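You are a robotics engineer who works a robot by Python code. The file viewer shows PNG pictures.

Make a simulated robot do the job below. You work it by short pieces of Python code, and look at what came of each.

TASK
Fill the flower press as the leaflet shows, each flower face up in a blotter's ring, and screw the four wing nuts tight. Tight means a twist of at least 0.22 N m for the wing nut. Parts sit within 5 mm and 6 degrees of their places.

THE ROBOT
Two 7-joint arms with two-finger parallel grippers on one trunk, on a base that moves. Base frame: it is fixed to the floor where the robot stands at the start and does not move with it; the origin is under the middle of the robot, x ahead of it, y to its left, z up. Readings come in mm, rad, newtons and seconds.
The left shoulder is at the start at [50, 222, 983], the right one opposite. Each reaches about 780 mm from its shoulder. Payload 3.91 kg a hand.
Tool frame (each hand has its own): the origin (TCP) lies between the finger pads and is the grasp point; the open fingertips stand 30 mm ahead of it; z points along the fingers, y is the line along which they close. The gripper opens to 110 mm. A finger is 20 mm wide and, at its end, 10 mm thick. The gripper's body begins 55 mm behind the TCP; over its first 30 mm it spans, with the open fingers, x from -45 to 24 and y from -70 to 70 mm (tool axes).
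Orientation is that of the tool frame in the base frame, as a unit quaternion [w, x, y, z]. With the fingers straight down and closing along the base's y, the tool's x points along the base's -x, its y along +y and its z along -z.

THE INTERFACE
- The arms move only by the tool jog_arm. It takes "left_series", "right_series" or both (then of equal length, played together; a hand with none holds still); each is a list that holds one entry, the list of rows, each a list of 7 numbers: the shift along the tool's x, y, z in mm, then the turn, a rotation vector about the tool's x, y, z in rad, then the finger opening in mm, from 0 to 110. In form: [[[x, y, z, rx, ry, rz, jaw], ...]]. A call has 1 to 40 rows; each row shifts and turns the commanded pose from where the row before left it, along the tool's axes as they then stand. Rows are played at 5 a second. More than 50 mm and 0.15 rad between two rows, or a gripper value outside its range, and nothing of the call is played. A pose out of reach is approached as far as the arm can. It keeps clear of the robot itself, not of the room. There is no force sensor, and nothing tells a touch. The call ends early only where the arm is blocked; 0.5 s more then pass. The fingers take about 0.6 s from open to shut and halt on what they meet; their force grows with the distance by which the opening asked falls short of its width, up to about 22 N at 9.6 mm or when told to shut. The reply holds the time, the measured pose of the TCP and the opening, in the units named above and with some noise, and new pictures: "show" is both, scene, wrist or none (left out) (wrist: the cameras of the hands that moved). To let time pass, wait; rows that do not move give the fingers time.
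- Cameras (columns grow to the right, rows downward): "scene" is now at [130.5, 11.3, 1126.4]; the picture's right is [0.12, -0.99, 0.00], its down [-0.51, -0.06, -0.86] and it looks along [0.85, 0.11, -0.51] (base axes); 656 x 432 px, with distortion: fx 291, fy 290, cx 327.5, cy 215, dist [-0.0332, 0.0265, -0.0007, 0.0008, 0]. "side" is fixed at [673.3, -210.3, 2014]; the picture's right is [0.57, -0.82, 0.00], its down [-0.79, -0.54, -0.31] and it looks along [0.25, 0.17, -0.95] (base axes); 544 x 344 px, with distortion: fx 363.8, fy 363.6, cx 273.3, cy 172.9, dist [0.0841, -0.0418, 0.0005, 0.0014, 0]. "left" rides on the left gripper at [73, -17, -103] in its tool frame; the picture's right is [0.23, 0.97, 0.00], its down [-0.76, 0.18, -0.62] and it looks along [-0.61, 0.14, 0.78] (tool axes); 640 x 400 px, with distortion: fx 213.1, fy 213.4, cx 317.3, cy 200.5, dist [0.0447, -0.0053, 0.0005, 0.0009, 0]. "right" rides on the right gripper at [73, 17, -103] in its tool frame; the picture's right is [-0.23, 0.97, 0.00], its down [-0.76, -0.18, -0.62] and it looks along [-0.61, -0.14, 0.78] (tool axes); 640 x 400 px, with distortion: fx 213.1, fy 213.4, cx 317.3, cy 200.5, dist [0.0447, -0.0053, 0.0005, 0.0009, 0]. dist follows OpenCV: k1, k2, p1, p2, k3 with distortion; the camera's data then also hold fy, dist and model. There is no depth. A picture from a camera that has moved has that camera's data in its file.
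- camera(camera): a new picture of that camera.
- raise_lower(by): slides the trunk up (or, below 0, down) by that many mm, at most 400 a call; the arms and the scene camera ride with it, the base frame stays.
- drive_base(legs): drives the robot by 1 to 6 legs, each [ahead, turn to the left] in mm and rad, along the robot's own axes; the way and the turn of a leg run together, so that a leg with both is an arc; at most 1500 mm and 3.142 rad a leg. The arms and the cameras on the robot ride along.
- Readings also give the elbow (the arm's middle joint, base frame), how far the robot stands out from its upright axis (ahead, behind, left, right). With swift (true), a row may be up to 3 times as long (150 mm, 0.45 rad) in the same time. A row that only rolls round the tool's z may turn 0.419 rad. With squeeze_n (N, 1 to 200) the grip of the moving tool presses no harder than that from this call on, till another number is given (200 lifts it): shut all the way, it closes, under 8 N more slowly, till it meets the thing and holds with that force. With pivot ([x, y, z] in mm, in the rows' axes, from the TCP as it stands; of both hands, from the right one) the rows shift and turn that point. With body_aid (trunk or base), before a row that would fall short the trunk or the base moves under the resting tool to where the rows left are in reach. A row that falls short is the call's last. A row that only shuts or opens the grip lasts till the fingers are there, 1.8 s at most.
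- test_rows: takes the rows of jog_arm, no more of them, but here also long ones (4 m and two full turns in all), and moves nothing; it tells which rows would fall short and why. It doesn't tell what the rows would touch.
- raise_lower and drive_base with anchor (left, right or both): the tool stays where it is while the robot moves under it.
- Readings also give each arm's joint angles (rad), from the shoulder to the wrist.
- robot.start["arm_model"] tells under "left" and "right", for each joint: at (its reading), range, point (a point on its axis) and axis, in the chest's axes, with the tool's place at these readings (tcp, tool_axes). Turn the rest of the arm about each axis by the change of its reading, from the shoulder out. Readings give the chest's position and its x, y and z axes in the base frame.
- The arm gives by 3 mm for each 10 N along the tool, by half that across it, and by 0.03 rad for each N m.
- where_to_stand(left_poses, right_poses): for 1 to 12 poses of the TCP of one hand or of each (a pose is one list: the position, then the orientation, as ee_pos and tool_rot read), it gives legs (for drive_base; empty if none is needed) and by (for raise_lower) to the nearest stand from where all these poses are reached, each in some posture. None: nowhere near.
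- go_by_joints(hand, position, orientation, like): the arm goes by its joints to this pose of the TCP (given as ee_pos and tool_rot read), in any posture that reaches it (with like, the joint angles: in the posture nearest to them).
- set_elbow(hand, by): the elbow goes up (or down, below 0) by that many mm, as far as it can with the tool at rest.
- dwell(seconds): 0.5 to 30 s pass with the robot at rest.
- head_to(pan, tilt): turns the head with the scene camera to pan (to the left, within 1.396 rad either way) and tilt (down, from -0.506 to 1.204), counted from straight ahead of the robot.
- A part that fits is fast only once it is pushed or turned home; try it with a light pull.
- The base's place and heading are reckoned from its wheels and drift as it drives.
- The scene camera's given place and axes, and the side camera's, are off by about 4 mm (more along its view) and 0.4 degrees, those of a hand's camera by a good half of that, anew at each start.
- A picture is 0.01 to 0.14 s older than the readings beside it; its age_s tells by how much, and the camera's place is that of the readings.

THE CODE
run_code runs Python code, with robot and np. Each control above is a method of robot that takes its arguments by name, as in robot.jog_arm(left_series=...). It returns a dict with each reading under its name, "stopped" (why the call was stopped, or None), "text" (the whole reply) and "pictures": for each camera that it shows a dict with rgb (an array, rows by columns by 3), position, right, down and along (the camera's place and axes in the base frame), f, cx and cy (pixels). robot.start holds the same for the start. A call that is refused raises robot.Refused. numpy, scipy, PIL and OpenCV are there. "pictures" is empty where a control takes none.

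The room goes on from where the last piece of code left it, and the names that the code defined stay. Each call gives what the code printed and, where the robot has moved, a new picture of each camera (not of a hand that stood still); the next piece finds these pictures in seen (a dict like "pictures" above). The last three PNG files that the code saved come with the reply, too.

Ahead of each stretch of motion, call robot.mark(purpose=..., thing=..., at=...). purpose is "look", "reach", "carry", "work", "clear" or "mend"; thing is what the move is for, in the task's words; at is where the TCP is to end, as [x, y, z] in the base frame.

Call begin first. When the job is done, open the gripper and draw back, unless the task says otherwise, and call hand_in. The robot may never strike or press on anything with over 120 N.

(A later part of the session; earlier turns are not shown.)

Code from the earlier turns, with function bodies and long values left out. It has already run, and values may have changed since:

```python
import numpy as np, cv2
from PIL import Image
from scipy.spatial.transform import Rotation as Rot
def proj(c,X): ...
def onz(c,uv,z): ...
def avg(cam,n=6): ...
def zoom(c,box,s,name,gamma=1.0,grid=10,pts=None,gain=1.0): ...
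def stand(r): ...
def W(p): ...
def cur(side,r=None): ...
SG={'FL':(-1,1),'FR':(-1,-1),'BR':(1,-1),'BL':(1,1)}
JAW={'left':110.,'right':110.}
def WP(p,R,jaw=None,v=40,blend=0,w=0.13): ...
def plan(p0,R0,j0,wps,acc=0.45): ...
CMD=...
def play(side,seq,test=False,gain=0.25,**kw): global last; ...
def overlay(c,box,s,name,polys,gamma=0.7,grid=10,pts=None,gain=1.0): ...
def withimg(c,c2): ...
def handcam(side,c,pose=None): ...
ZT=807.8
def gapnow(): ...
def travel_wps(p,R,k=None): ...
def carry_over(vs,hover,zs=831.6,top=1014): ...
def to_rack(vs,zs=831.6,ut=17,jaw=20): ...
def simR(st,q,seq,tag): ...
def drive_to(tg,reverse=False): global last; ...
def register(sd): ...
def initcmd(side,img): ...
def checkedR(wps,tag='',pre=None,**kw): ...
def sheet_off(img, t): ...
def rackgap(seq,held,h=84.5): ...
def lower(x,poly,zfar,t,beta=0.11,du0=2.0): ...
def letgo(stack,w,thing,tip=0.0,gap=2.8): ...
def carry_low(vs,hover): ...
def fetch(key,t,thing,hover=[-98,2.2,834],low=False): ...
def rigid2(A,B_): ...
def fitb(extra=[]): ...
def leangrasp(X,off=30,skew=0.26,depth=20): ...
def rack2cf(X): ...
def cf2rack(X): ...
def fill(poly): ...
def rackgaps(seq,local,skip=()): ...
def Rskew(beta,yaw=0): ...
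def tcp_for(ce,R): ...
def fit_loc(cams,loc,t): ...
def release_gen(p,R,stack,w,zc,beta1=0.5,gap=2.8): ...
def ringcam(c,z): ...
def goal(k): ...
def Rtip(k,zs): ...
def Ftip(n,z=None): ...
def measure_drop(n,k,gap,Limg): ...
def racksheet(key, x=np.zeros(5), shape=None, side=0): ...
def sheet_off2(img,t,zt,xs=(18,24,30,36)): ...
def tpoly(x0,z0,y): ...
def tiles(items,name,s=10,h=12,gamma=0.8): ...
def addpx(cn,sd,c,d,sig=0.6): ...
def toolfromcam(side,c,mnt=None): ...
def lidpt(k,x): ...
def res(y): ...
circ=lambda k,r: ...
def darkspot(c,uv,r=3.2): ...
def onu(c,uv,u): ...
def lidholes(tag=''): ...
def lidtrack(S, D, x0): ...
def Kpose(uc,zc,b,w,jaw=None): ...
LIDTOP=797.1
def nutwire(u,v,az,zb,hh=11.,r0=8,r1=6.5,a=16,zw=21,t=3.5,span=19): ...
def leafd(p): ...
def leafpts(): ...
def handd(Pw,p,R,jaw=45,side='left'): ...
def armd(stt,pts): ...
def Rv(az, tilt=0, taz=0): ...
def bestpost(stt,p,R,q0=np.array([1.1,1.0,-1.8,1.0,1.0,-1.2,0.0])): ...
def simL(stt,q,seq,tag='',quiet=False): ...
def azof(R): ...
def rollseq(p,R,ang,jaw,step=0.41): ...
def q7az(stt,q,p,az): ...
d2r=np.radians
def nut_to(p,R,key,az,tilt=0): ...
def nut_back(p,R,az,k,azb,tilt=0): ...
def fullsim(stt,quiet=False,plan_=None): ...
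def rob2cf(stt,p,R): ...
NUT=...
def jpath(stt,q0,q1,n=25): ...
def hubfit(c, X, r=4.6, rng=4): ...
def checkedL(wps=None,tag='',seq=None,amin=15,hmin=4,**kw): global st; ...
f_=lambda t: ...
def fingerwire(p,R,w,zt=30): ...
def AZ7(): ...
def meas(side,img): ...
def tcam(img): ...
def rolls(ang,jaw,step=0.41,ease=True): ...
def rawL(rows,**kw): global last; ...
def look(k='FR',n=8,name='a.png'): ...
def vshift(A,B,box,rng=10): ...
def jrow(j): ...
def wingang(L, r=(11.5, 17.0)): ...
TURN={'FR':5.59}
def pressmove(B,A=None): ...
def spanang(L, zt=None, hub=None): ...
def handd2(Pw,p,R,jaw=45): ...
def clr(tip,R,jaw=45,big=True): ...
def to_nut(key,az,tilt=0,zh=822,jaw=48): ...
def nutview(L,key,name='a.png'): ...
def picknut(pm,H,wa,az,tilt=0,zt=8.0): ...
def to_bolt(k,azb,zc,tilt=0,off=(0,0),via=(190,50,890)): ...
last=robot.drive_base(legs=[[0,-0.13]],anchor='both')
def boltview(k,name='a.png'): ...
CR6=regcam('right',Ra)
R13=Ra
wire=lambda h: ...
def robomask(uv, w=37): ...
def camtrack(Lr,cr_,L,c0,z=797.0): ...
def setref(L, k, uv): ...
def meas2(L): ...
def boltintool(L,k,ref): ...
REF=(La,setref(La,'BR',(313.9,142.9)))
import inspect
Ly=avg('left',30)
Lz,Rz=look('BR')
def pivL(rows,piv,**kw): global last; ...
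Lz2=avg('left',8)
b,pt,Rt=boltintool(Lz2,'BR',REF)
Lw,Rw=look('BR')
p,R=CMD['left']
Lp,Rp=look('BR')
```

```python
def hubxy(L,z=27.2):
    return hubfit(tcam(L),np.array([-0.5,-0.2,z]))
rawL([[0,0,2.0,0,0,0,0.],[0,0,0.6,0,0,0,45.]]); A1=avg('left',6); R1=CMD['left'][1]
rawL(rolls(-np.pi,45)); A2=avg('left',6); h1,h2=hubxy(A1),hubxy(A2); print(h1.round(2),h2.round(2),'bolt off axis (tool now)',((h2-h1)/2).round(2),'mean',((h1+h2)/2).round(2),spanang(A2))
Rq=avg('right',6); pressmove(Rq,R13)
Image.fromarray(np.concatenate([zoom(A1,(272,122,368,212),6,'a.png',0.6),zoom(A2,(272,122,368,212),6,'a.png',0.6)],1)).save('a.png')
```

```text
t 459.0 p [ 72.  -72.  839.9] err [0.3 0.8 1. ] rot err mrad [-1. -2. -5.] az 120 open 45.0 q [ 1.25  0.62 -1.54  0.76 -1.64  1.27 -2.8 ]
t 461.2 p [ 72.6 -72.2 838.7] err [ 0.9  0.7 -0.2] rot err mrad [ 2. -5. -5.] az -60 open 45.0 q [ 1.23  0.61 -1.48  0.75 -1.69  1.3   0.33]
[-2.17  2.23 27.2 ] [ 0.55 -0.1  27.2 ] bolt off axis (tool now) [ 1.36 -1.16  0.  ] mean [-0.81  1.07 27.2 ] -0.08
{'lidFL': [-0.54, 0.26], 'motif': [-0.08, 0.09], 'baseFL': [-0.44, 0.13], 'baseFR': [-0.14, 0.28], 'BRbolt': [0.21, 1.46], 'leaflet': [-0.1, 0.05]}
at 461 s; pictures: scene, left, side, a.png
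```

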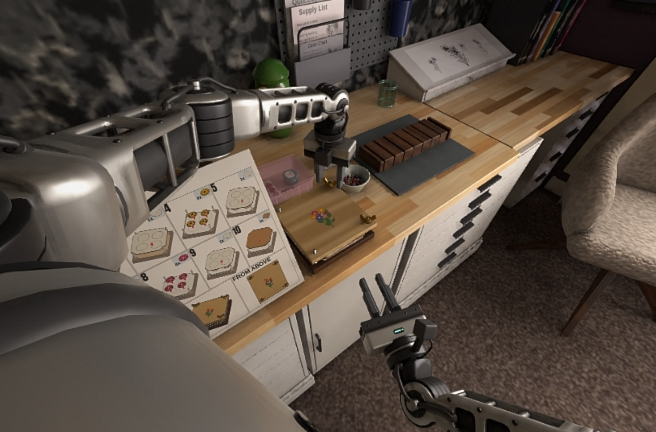

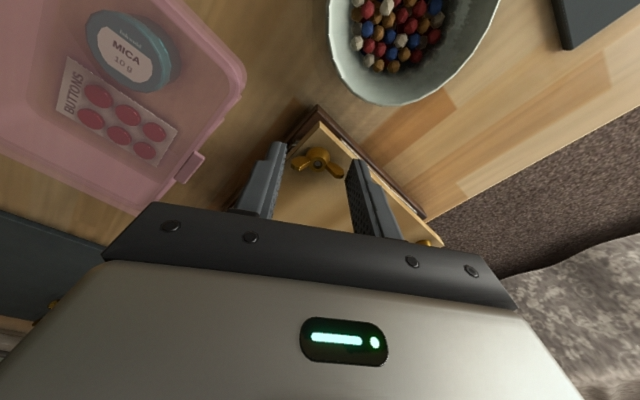

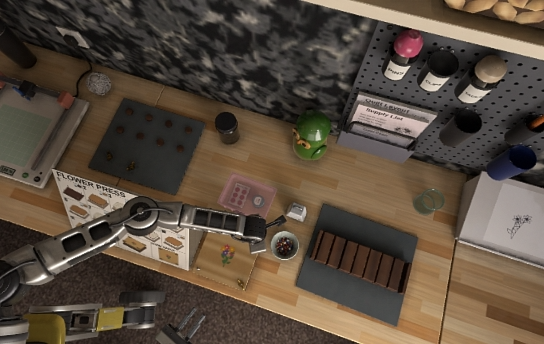

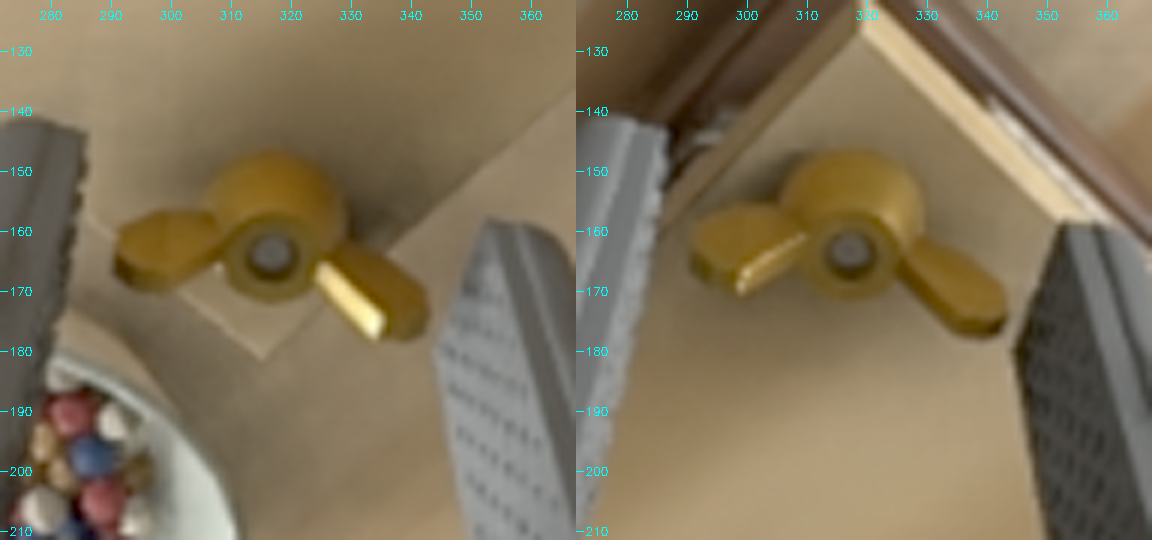

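```python
half=jrow(45)+rolls(-np.pi,45)+jrow(34)+rolls(np.pi,34)
rawL(jrow(34)+rolls(np.pi,34)+half)
Lq=avg('left',4); print(spanang(Lq,hub=(317,164)))
assert abs(last['left_opening']-36.4)<0.8
rawL(half+half); Lq=avg('left',4); print(spanang(Lq,hub=(317,163))); Rq=avg('right',6); pressmove(Rq,R13)
Lw,Rw=look('BR')
```

```text
t 468.7 p [ 72.2 -72.5 838.7] err [ 0.6  0.4 -0.2] rot err mrad [ 1. -7.  9.] az 119 open 36.6 q [ 1.25  0.62 -1.54  0.78 -1.64  1.26 -2.81]
-0.12
t 478.9 p [ 72.1 -72.1 839.1] err [0.4 0.8 0.2] rot err mrad [-1. -2.  2.] az 120 open 36.6 q [ 1.24  0.62 -1.53  0.77 -1.65  1.27 -2.81]
-0.11
{'lidFL': [-0.58, 0.4], 'motif': [-0.08, 0.15], 'baseFL': [-0.6, 0.46], 'baseFR': [0.08, 0.4], 'BRbolt': [0.15, 1.39], 'leaflet': [0.01, 0.02]}
measured [ 71.77 -72.16 838.62]
at 479 s; pictures: scene, left, side, a.png
```

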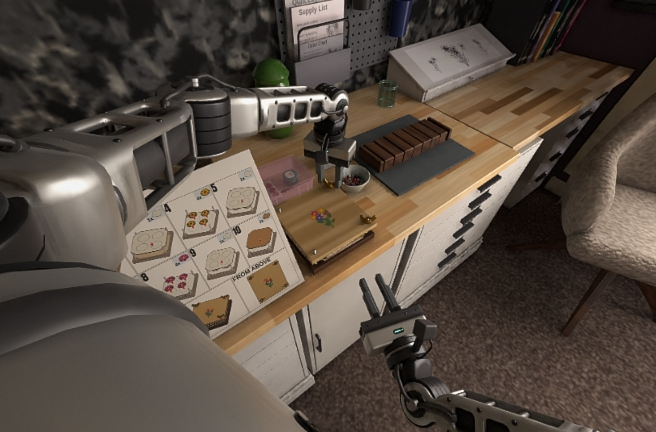

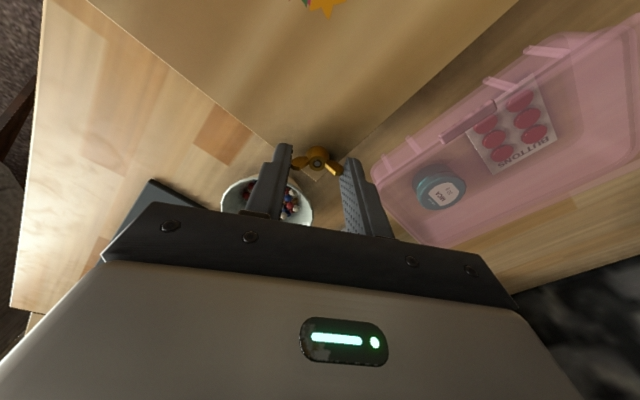

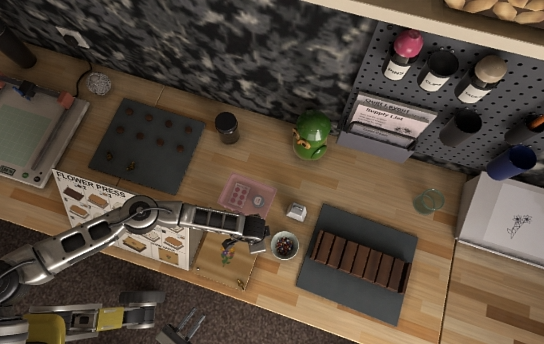

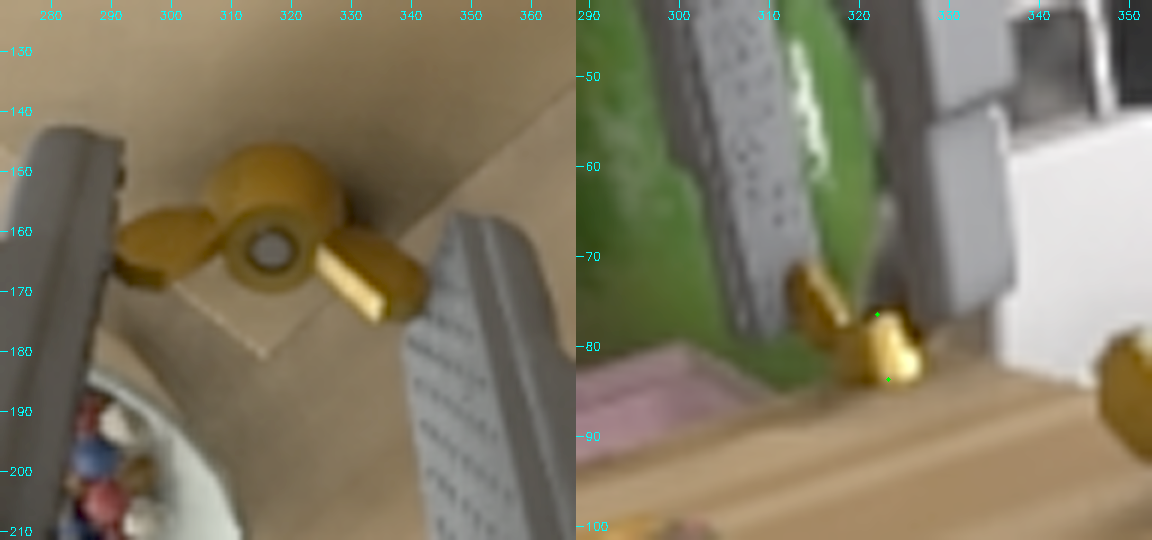

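```python
rawL(half); Rq=avg('right',6); pressmove(Rq,R13); TURN['BR']=0.89+2.5; print(TURN, NUT)
st=stand(last)
for az in (-105,):
    w=to_nut('n3',d2r(az)); seq=plan(*CMD['left'],45,w); print(len(seq),simL(st,last['left_joint angles'],seq,'n3 %d'%az))
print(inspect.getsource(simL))
```

```text
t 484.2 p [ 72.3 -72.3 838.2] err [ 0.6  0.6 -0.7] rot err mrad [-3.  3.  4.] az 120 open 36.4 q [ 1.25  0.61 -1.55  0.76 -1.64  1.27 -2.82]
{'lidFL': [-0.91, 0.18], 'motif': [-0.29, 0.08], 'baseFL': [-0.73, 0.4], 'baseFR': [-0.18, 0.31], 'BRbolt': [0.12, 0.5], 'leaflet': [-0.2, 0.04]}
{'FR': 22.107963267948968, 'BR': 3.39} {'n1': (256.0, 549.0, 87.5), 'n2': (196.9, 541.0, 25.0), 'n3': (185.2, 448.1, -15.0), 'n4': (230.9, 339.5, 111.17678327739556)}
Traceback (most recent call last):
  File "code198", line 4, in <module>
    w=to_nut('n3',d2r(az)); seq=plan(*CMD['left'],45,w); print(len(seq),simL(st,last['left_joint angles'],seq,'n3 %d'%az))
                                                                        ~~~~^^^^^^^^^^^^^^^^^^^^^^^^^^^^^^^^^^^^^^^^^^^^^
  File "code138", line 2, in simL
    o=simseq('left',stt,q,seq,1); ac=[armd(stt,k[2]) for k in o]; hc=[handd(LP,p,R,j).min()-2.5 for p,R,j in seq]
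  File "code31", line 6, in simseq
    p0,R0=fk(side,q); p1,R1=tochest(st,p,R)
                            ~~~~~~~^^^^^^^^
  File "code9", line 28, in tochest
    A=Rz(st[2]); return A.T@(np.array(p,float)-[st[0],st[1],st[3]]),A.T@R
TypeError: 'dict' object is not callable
at 484 s; pictures: scene, side
```

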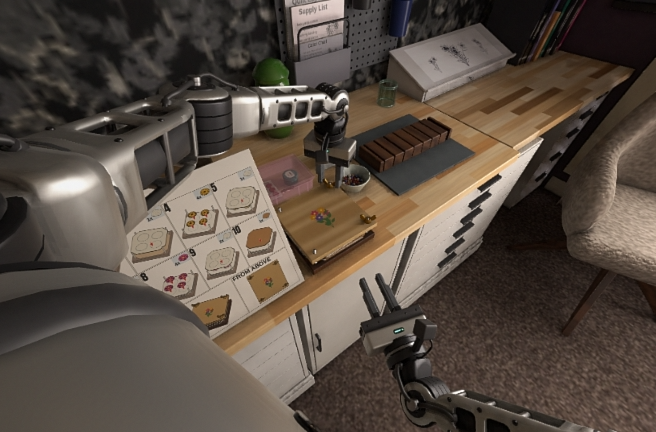

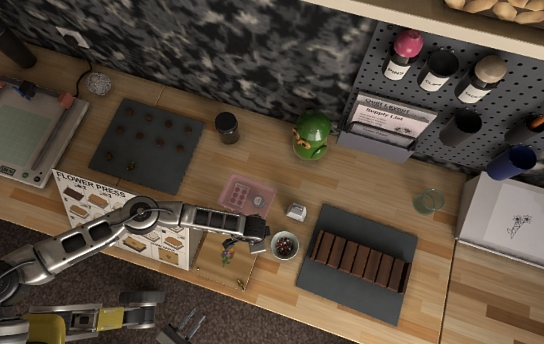

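```python
import types
def Rz(a): return np.array([[np.cos(a),-np.sin(a),0],[np.sin(a),np.cos(a),0],[0,0,1.]])
def names(co):
    s=set(co.co_names)
    for c in co.co_consts:
        if isinstance(c,types.CodeType): s|=names(c)
    return s
mine={'Rx','Ry','Lx','Ly','Lz','Lz2','R1','A1','A2','U_','Rq','Rp','Rw','Lw','Lp','Lq','half','h1','h2','Ht','tc','tt','ims','ims2','bx','pt','Rt','pt0','Rt0','b0','cl','cr','c0','pol','w','seq','az'}
for k,v in list(globals().items()):
    if isinstance(v,types.FunctionType) and v.__globals__ is globals():
        u=names(v.__code__)&mine
        if u: print(k,u)
st=stand(last)
w=to_nut('n3',d2r(-105)); seq=plan(*CMD['left'],45,w); print(len(seq),simL(st,last['left_joint angles'],seq,'n3'))
```

```text
Rfl {'Ry', 'Rx'}
release_seq {'Ry'}
carry_wps {'Rx'}
to_ring {'half'}
to_flower {'half'}
carry_over {'Rx'}
to_rack {'Rx'}
letgo {'Ry'}
carry_low {'Rx'}
Rskew {'Ry'}
f_ {'az'}
racksheet {'Rx'}
lidpt {'Rx'}
lidtrack {'Ry', 'Rx'}
n3      rows 24 err 0.0 arm 51/58 hand 61/80 margin 0.59(j3) dq 0.14 q7 -2.8..-1.2 [ 1.01  1.92 -1.98  1.5  -1.18  0.67 -1.25] [  20.  534. 1232.]
24 {'q': array([ 1.01,  1.92, -1.98,  1.5 , -1.18,  0.67, -1.25]), 'err': np.float64(0.033225007256459105), 'arm': np.float64(51.13818078930542), 'hand': np.float64(60.75766582673258), 'mg': np.float64(0.5859150353034392), 'dq': np.float64(0.1362131814960258), 'q7': (np.float64(-2.7851427414304077), np.float64(-1.2391179764373121))}
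at 484 s; pictures: none, as the robot has not moved
```

```python
def Rx(a): return np.array([[1,0,0],[0,np.cos(a),-np.sin(a)],[0,np.sin(a),np.cos(a)]])
def Ry(a): return np.array([[np.cos(a),0,np.sin(a)],[0,1,0],[-np.sin(a),0,np.cos(a)]])
TURN={'FR':3.52,'BR':3.39}
robot.mark(purpose='clear',thing='wing nut',at=W(CMD['left'][0]+[0,0,28]))
rawL(jrow(46))
robot.mark(purpose='reach',thing='wing nut',at=W(np.array([185.2,448.1,782.])))
checkedL(to_nut('n3',d2r(-105)),'n3')
Ln=avg('left',10); pm,H,wa=nutview(Ln,'n3')
```

```text
t 484.8 p [ 73.1 -73.3 839.2] err [ 1.4 -0.4  0.3] rot err mrad [-2.  1.  4.] az 120 open 45.4 q [ 1.25  0.61 -1.55  0.76 -1.64  1.28 -2.82]
n3      rows 24 err 0.0 arm 51/58 hand 61/80 margin 0.59(j3) dq 0.14 q7 -2.8..-1.2 [ 1.01  1.91 -1.98  1.5  -1.18  0.67 -1.25] [  20.  534. 1232.]
left t 490.0 stop None p [185.5 448.4 824.3] z [-0.  0. -1.] y [-0.97  0.26  0.  ] open 47.6 q [ 1.04  1.92 -1.99  1.49 -1.2   0.7  -1.25] elb [  16.  538. 1231.]
   rows 24 err [0.3 0.3 2.3] [1.7 1.  0.7] mrad chest z 1195.0
hand [185.5 448.7 824. ] hub [184.5 446.1 755. ] wings -28.8
at 490 s; pictures: scene, left, side, a.png
```

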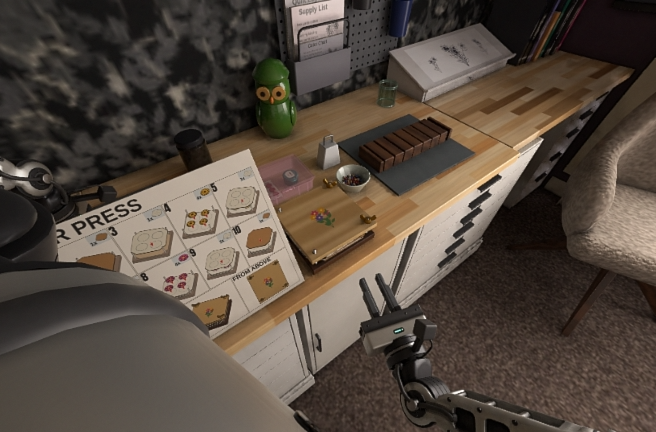

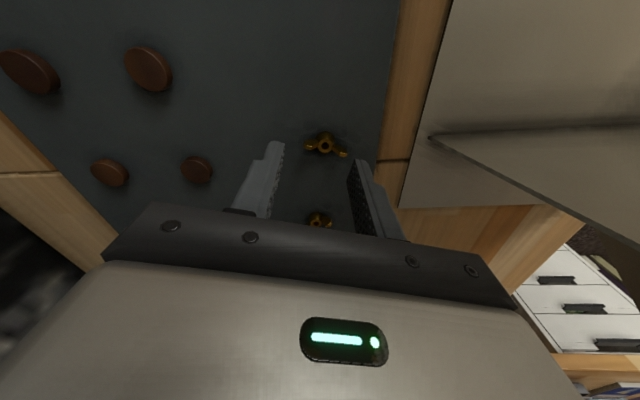

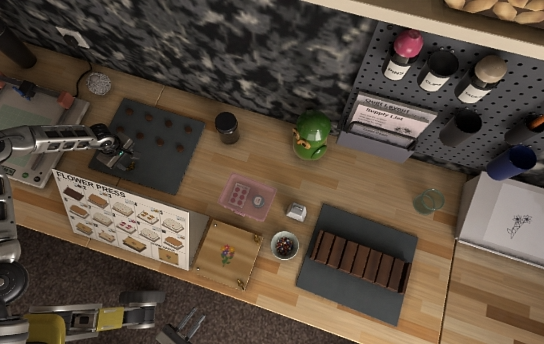

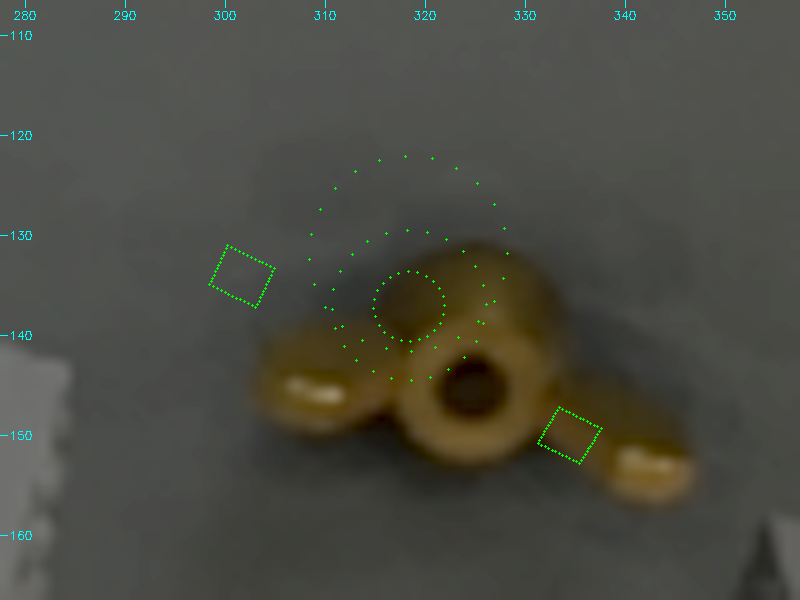

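```python
cl=handcam('left',Ln,meas('left',Ln)); X=onz(cl,np.array([[324.7,145.3]]),755.); print(X)
NUT['n3']=(X[0],X[1],-15.); pm,H,wa=nutview(Ln,'n3')
X2=onz(cl,np.array([[320.5,220.]]),755.); print('n2',X2)
zoom(Ln,(290,200,350,235),14,'b.png',0.6)
```

```text
[179.26 453.37 755.  ]
hand [185.5 448.7 824. ] hub [179.3 453.6 755. ] wings -13.9
n2 [184.81 542.67 755.  ]
at 490 s; pictures: a.png, b.png
```

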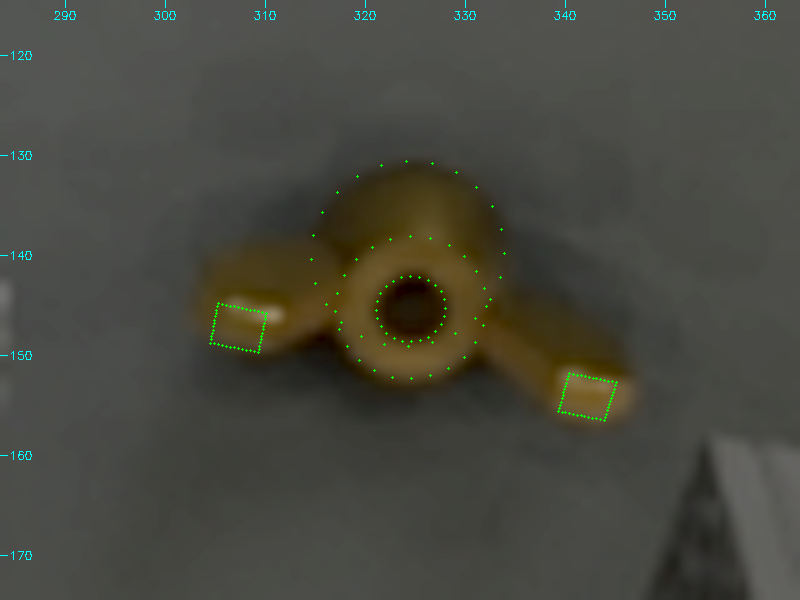

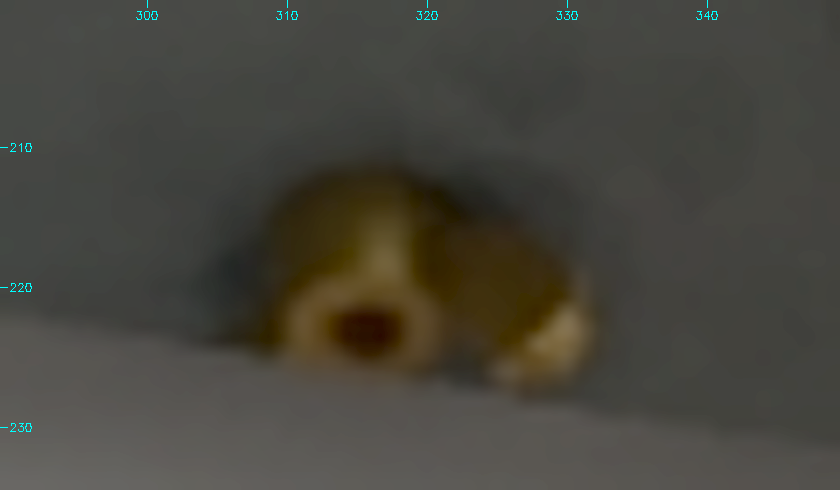

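```python
X2=onz(cl,np.array([[315.7,223.]]),755.); print('n2',X2); NUT['n2']=(X2[0],X2[1],25.)
robot.mark(purpose='reach',thing='wing nut',at=W(np.array([H[0],H[1],782.])))
hub,Lin,azn=picknut(pm,H,wa,d2r(-105))
zoom(Lin,(286,135,350,190),12,'a.png',0.6)
st=stand(last)
for azb in (-105,-100,-95,-90):
    w=to_bolt('FL',d2r(azb),866); seq=plan(*CMD['left'],0,w); simL(st,last['left_joint angles'],seq,'FL %d'%azb)
print([ (a,round(clr(np.array([-74,74,809.]),Rv(d2r(a)),36),1)) for a in range(-270,100,15)])
```

```text
n2 [190.39 547.24 755.  ]
down    rows 4 err 0.0 arm 37/37 hand 82/95 margin 0.39(j3) dq 0.05 q7 -1.3..-1.3 [ 1.08  1.81 -2.18  1.42 -1.09  0.55 -1.29] [  33.  517. 1211.]
left t 491.1 stop None p [178.7 453.6 782.2] z [-0.  0. -1.] y [-0.97  0.24  0.  ] open 47.6 q [ 1.06  1.81 -2.16  1.42 -1.08  0.55 -1.3 ] elb [  32.  517. 1213.]
   rows 4 err [-0.4  0.6  1.8] [ 0.7  2.8 -5.1] mrad chest z 1195.0
t 492.2 p [178.6 453.7 782.6] err [-0.5  0.7  2.2] rot err mrad [-3.  0. -1.] az -104 open 36.1 q [ 1.06  1.81 -2.15  1.42 -1.08  0.55 -1.29]
hub in tool [-0.24  0.01 26.84] tips over mat 8.035789764331298
left t 493.3 stop None p [180.1 454.2 800.7] z [-0.  0. -1.] y [-0.97  0.24  0.  ] open 36.1 q [ 1.03  1.87 -2.08  1.46 -1.14  0.61 -1.26] elb [  29.  527. 1224.]
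   rows 3 err [1.  1.1 0.3] [0.7 2.8 0.5] mrad chest z 1195.0
nut shift in hand [0.01 0.  ]
FL -105 rows 24 err 0.0 arm 50/60 hand 31/31 margin 0.53(j4) dq 0.18 q7 -1.2..0.3 [ 1.13  1.08 -1.52  1.96 -1.9   1.34  0.31] [  61.  319. 1129.]
FL -100 rows 24 err 0.0 arm 50/60 hand 26/26 margin 0.53(j4) dq 0.18 q7 -1.2..0.4 [ 1.13  1.08 -1.52  1.96 -1.9   1.34  0.4 ] [  61.  319. 1129.]
FL -95  rows 24 err 0.0 arm 50/59 hand 21/21 margin 0.53(j4) dq 0.18 q7 -1.2..0.5 [ 1.13  1.08 -1.52  1.96 -1.9   1.34  0.48] [  61.  319. 1128.]
FL -90  rows 24 err 0.0 arm 50/59 hand 19/19 margin 0.53(j4) dq 0.18 q7 -1.2..0.6 [ 1.13  1.08 -1.52  1.96 -1.9   1.34  0.57] [  61.  319. 1128.]
[(-270, np.float64(13.5)), (-255, np.float64(9.7)), (-240, np.float64(11.6)), (-225, np.float64(9.2)), (-210, np.float64(0.9)), (-195, np.float64(9.3)), (-180, np.float64(12.4)), (-165, np.float64(19.7)), (-150, np.float64(26.8)), (-135, np.float64(30.5)), (-120, np.float64(23.0)), (-105, np.float64(11.7)), (-90, np.float64(3.0)), (-75, np.float64(9.7)), (-60, np.float64(11.6)), (-45, np.float64(9.2)), (-30, np.float64(11.0)), (-15, np.float64(9.3)), (0, np.float64(6.1)), (15, np.float64(4.3)), (30, np.float64(15.5)), (45, np.float64(30.0)), (60, np.float64(36.5)), (75, np.float64(30.4)), (90, np.float64(13.5))]
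at 493 s; pictures: scene, left, side, a.png
```

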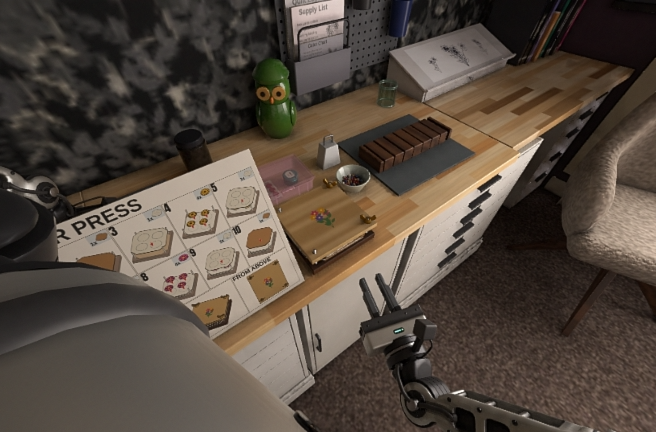

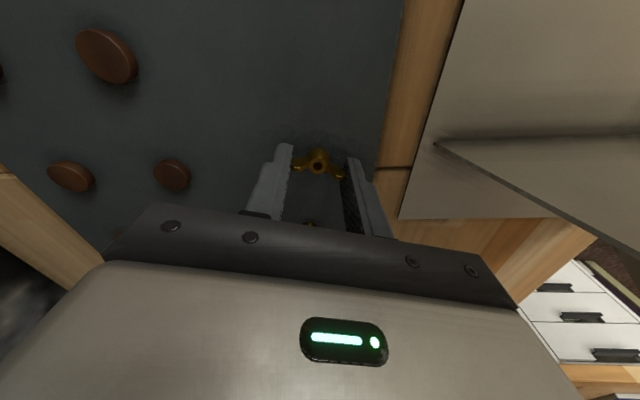

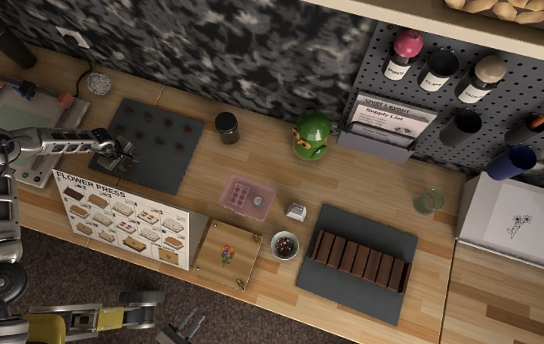

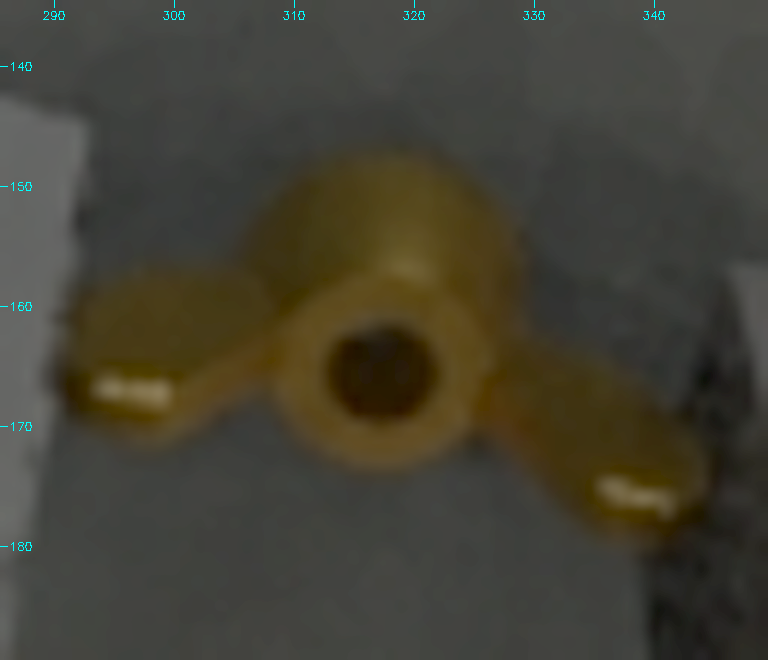

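```python
robot.mark(purpose='carry',thing='wing nut',at=W(np.array([-74,74,839.])))
checkedL(to_bolt('FL',d2r(-105),866,off=(-1.5,0)),'FL')
La,Ra,pm,Rm=boltview('FL')
```

```text
FL      rows 24 err 0.0 arm 50/60 hand 31/31 margin 0.53(j4) dq 0.18 q7 -1.2..0.3 [ 1.13  1.08 -1.52  1.96 -1.9   1.34  0.32] [  61.  318. 1129.]
left t 498.5 stop None p [-74.3  72.8 868.3] z [ 0.  0. -1.] y [-0.97  0.26  0.  ] open 36.1 q [ 1.19  1.08 -1.58  1.96 -1.88  1.32  0.32] elb [  64.  315. 1134.]
   rows 24 err [ 1.2 -1.2  2.3] [ 2.7 -0.7  3.5] mrad chest z 1194.8
hand [-75.02  73.34 868.1 ] nut shift in hand [-1.   -3.24]
at 498 s; pictures: scene, left, side, a.png
```

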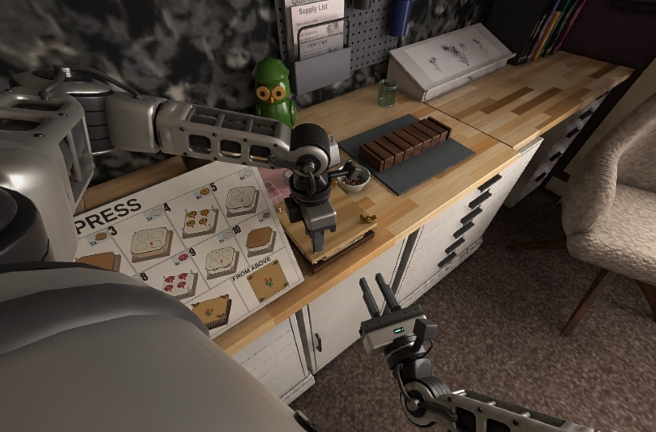

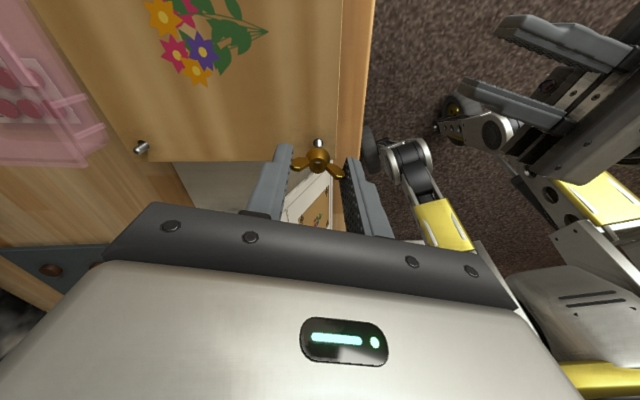

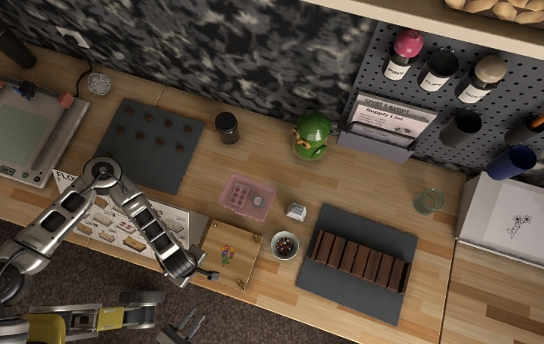

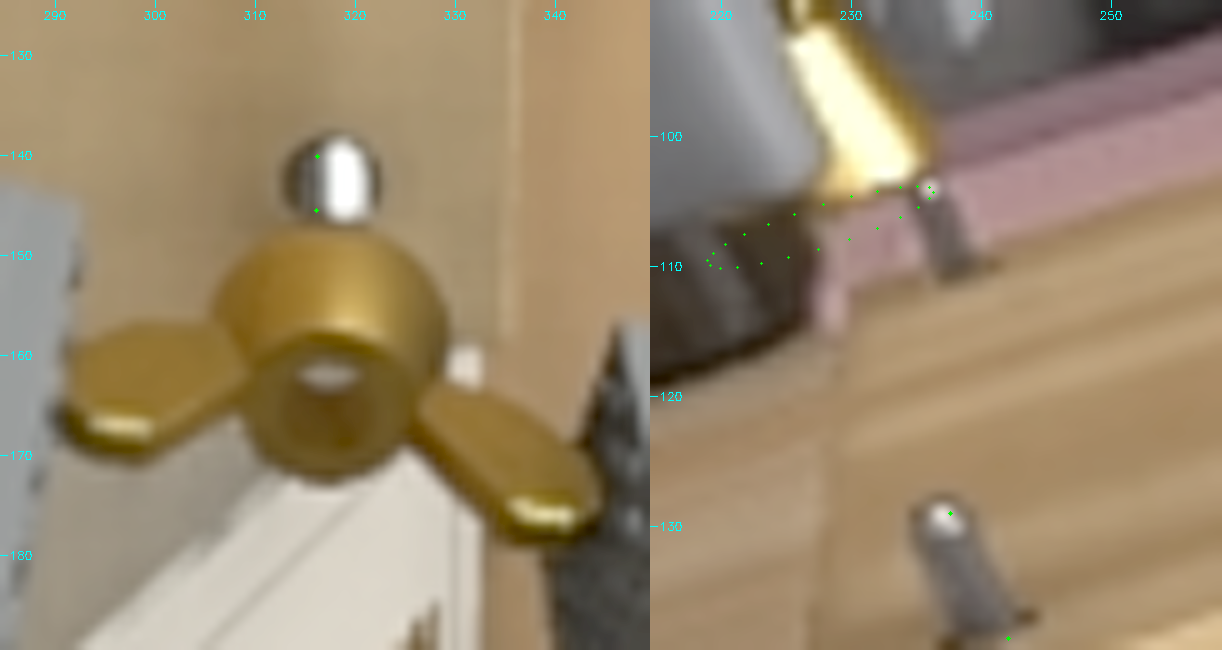

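```python
La=avg('left',24); Ra=avg('right',24)
a=zoom(La,(306,132,330,156),28,'a.png',0.8,grid=2); b_=zoom(La,(304,144,332,176),21,'a.png',0.6,grid=4)
Image.fromarray(np.concatenate([a,b_],1)).save('a.png')
print(La['rgb'][136:149,311:325].mean(2).round().astype(int))
cr=withimg(CR6,Ra); overlay(cr,(210,84,254,144),15,'b.png',[],pts=np.array([[-74,74,ZT],[-74,74,LIDTOP],[74,74,ZT],[74,74,LIDTOP]]),gamma=0.7,grid=5)
```

```text
[[ 81  81  81  81  84  86  89  91  95  95  95  96  96  97]
 [ 81  80  80  80  83  85  87  89  92  93  95  95  95  96]
 [ 80  80  81  81  80  72  65  77  91  86  91  96  96  96]
 [ 81  81  82  71  50  37  75 150 170 101  79  93  95  94]
 [ 80  81  71  40  34  51 118 233 252 204  97  80  94  93]
 [ 78  76  52  28  44  59 125 242 255 239 120  54  89  92]
 [ 75  74  41  26  41  55 121 241 255 250 150  50  83  93]
 [ 75  74  40  28  46  53 118 240 255 251 159  51  78  93]
 [ 72  74  43  28  46  56 118 240 255 250 156  54  83  94]
 [ 70  71  56  36  47  53 108 229 253 234 149  71  90  94]
 [ 67  67  69  56  49  45  69 154 194 160 122  91  93  95]
 [ 65  64  64  60  53  54  55  68  80  74  74  89  95  98]
 [ 66  65  65  69  72  75  77  76  77  77  75  81  85  95]]
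at 498 s; pictures: a.png, b.png
```

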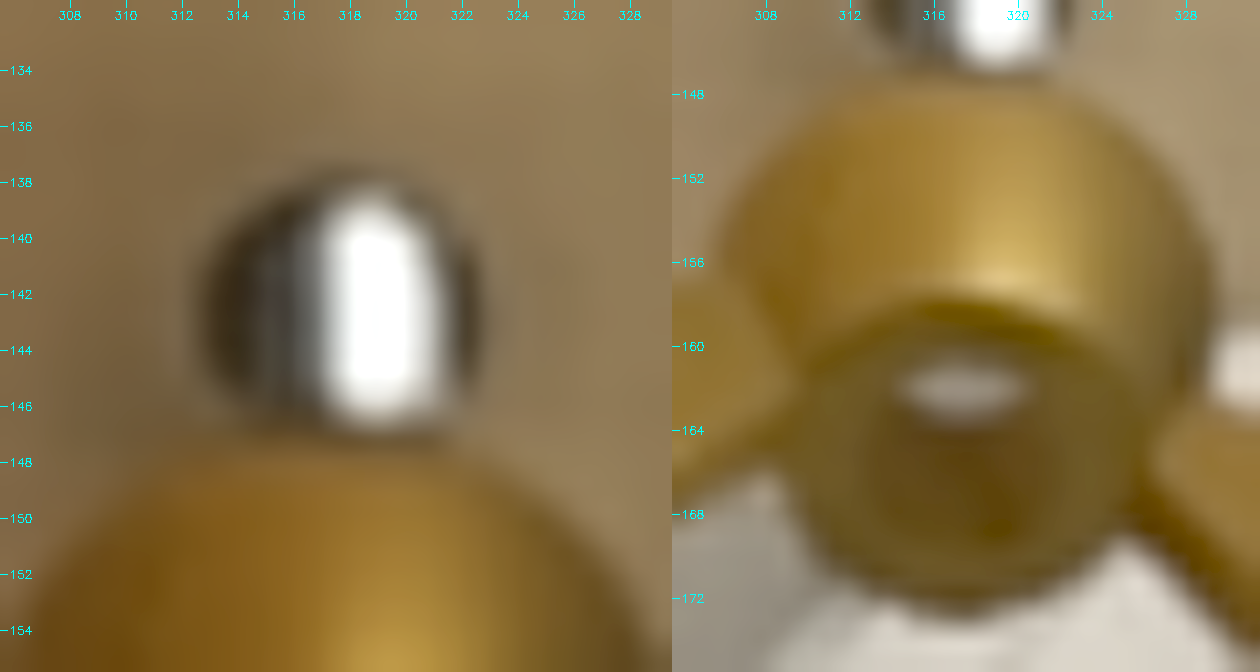

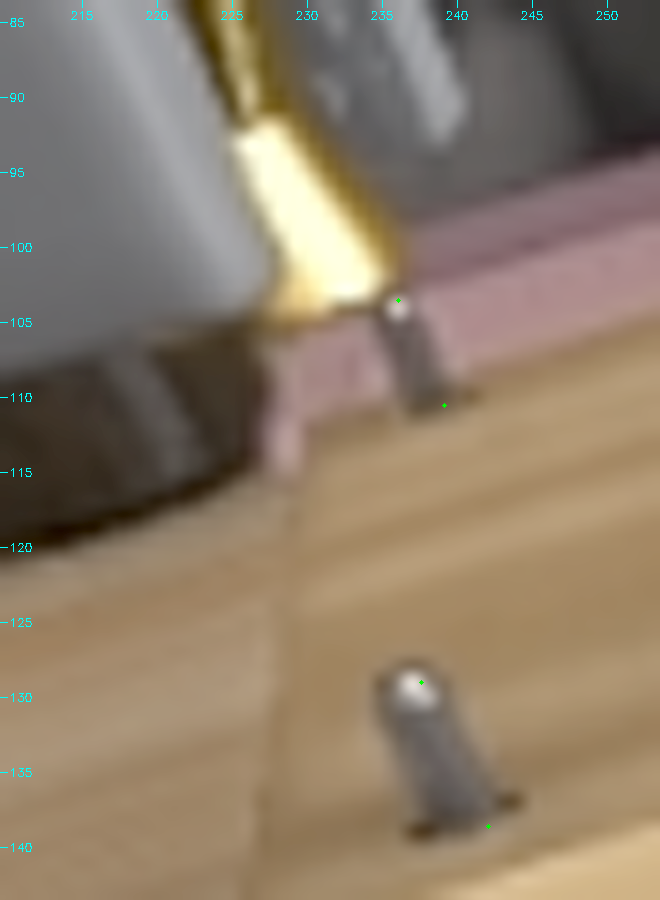

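```python
REF=(La,setref(La,'FL',(318.1,141.7))); nb=np.array([-0.4,0,38.6])
b,pt,Rt=boltintool(La,'FL',REF); d=Rt@(b-nb)+[0,0,1.6]; print('move',d.round(2))
p,R=CMD['left']
checkedL([WP(p+d*[1,1,0.6],R,0,v=10,blend=3),WP(p+d,R,0,v=6)],'down',gain=0.0)
Lb=avg('left',14); Rb_=avg('right',20); b,pt,Rt=boltintool(Lb,'FL',REF); print('rest',(Rt@(b-nb)).round(2),'nut shift',vshift(La,Lb,(305,156,329,172),2))
cr=withimg(CR6,Rb_); tt=np.linspace(0,2*np.pi,24,endpoint=False); UU=np.c_[np.cos(tt),np.sin(tt),0*tt]
a=overlay(cr,(220,108,256,144),18,'a.png',[pt+Rt@nb+UU*8.5],pts=np.array([[-74,74,ZT],[-74,74,LIDTOP],pt+Rt@nb]),gamma=0.7,grid=5)
b_=overlay(tcam(Lb),(299,140,335,176),18,'a.png',[nb+UU*8.5],pts=np.array([b,b+[0,0,10.7],nb]),gamma=0.6,grid=5)
Image.fromarray(np.concatenate([a,b_],1)).save('a.png')
```

```text
tracked TCP [-73.47  71.89 868.02] bolt tip in tool [-1.88  1.08 60.22] pts 2562 rms 0.01
move [ -0.66   1.71 -20.02]
down    rows 3 err 0.0 arm 57/57 hand 25/25 margin 0.56(j4) dq 0.02 q7 0.3..0.3 [ 1.15  1.06 -1.61  1.93 -1.92  1.27  0.32] [  60.  313. 1128.]
left t 499.4 stop None p [-75.8  75.7 847.7] z [ 0.  0. -1.] y [-0.97  0.26 -0.  ] open 36.1 q [ 1.14  1.06 -1.6   1.94 -1.92  1.28  0.33] elb [  62.  313. 1127.]
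   rows 3 err [0.1 0.3 1.1] [ 0.3 -1.5  2.7] mrad chest z 1194.8
tracked TCP [-75.6   74.34 846.86] bolt tip in tool [-0.26 -1.65 39.06] pts 2324 rms 0.35
rest [ 1.56 -0.55 -0.46] nut shift [-0.03 -0.01]
at 499 s; pictures: scene, left, side, a.png
```

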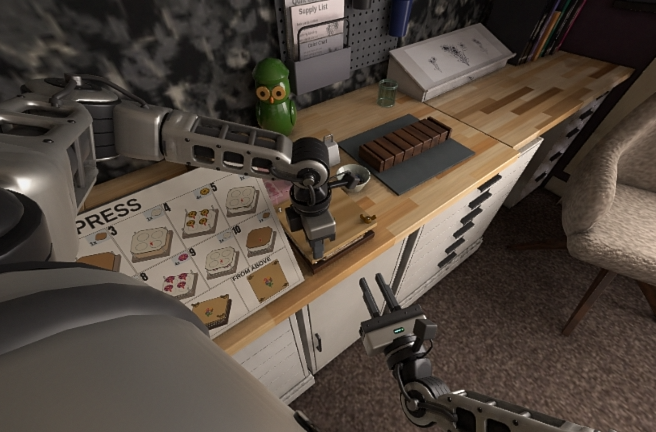

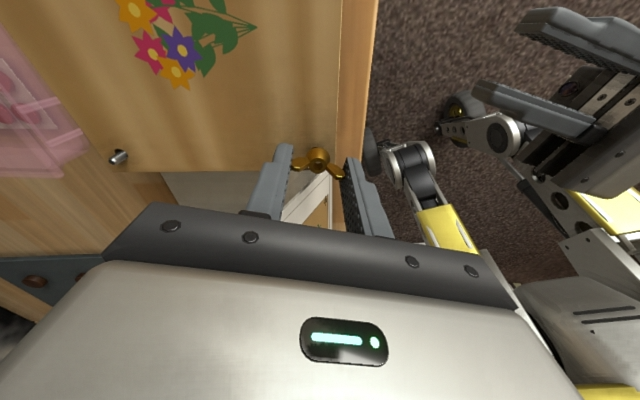

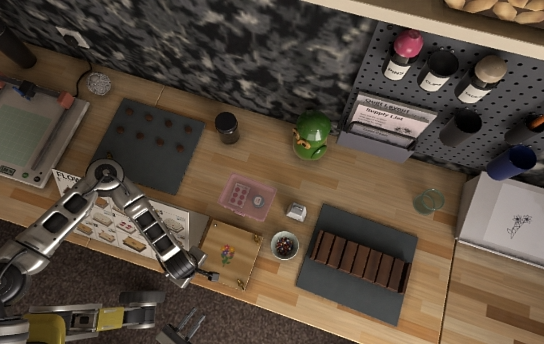

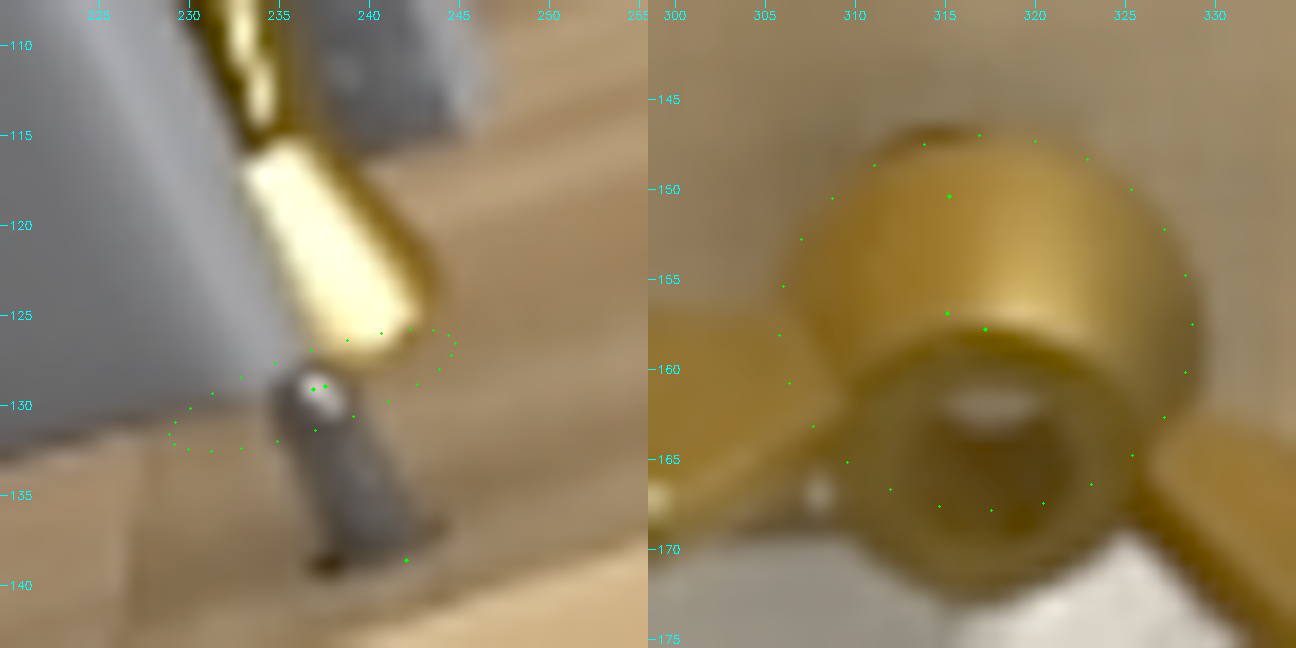

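```python
c=REF[1]; q=proj(c,[[74,74,797.1]])[0]; print(q)
a=overlay(c,(int(q[0])-16,int(q[1])-12,int(q[0])+14,int(q[1])+18),20,'a.png',[np.array([74,74,797.1])+UU*4,np.array([74,74,807.8])+UU*3],gamma=0.7,grid=4)
c2,n_,r_=camtrack(REF[0],REF[1],Lb,handcam('left',Lb,meas2(Lb))); q=proj(c2,[[74,74,797.1]])[0]; print(q)
b_=overlay(c2,(int(q[0])-18,int(q[1])-12,int(q[0])+12,int(q[1])+18),20,'a.png',[np.array([74,74,797.1])+UU*4,np.array([74,74,807.8])+UU*3],gamma=0.7,grid=4)
Image.fromarray(np.concatenate([a,b_],1)).save('a.png')
```

```text
[144.78 144.5 ]
[122.25 153.48]
at 499 s; pictures: a.png
```

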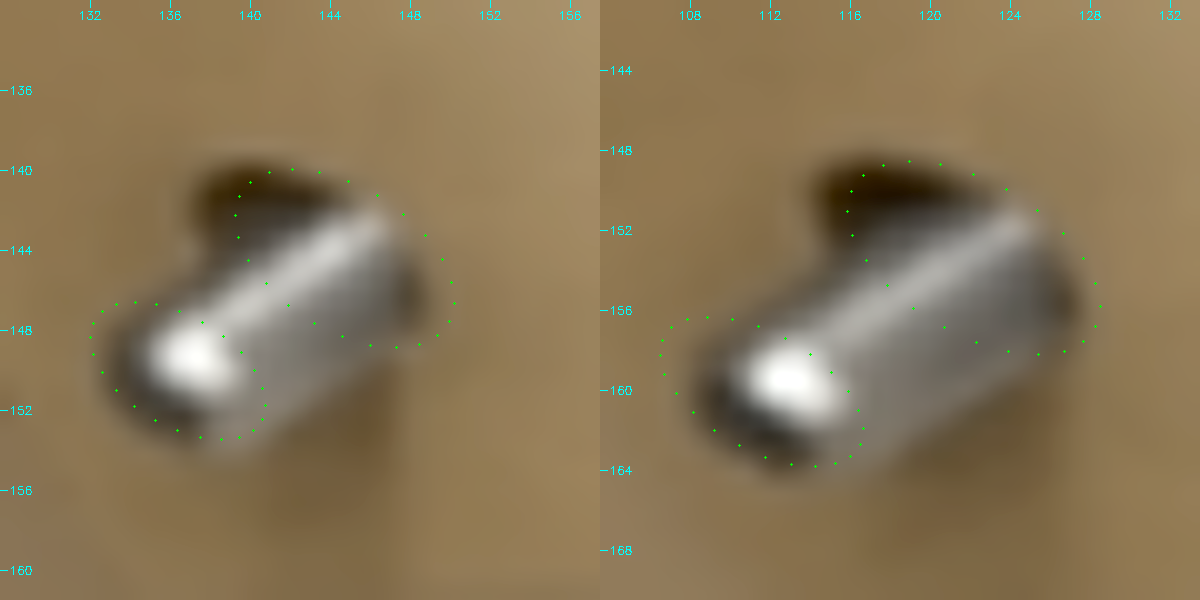

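```python
def twoview(k,L,Rr,bxr,nb):
    b,pt,Rt=boltintool(L,k,REF); g=SG[k]; print('rest',(Rt@(b-nb)).round(2),'nut shift',vshift(La,L,(305,156,329,172),2),'CMD',CMD['left'][0].round(2))
    cr=withimg(CR6,Rr); s=648//(bxr[3]-bxr[1])
    a=overlay(cr,bxr,s,'a.png',[],pts=np.array([[74*g[0],74*g[1],ZT],[74*g[0],74*g[1],LIDTOP],pt+Rt@nb]),gamma=0.7,grid=5)
    b_=overlay(tcam(L),(299,140,335,176),18,'a.png',[],pts=np.array([b,b+[0,0,10.7],nb]),gamma=0.6,grid=5)
    Image.fromarray(np.concatenate([a,b_],1)).save('a.png'); return b,pt,Rt
p,R=CMD['left']
play('left',[(p+[1.4,0.5,-0.6],R,0.),(p+[1.5,0.55,-2.6],R,0.),(p+[1.5,0.55,-4.6],R,0.)],gain=0.0)
Lb2=avg('left',14); Rb2=avg('right',20); b,pt,Rt=twoview('FL',Lb2,Rb2,(220,108,256,144),nb)
```

```text
left t 500.8 stop None p [-74.4  77.3 840. ] z [-0.  0. -1.] y [-0.97  0.26  0.  ] open 36.1 q [ 1.13  1.06 -1.6   1.92 -1.92  1.26  0.32] elb [  61.  315. 1126.]
   rows 3 err [-0.   1.3 -2. ] [1.  1.2 2.7] mrad chest z 1194.8
tracked TCP [-72.97  75.28 841.3 ] bolt tip in tool [ 1.27  0.47 33.52] pts 2302 rms 0.36
rest [-0.83 -1.47  5.1 ] nut shift [0.13 0.2 ] CMD [-74.36  75.97 841.95]
at 501 s; pictures: scene, left, side, a.png
```

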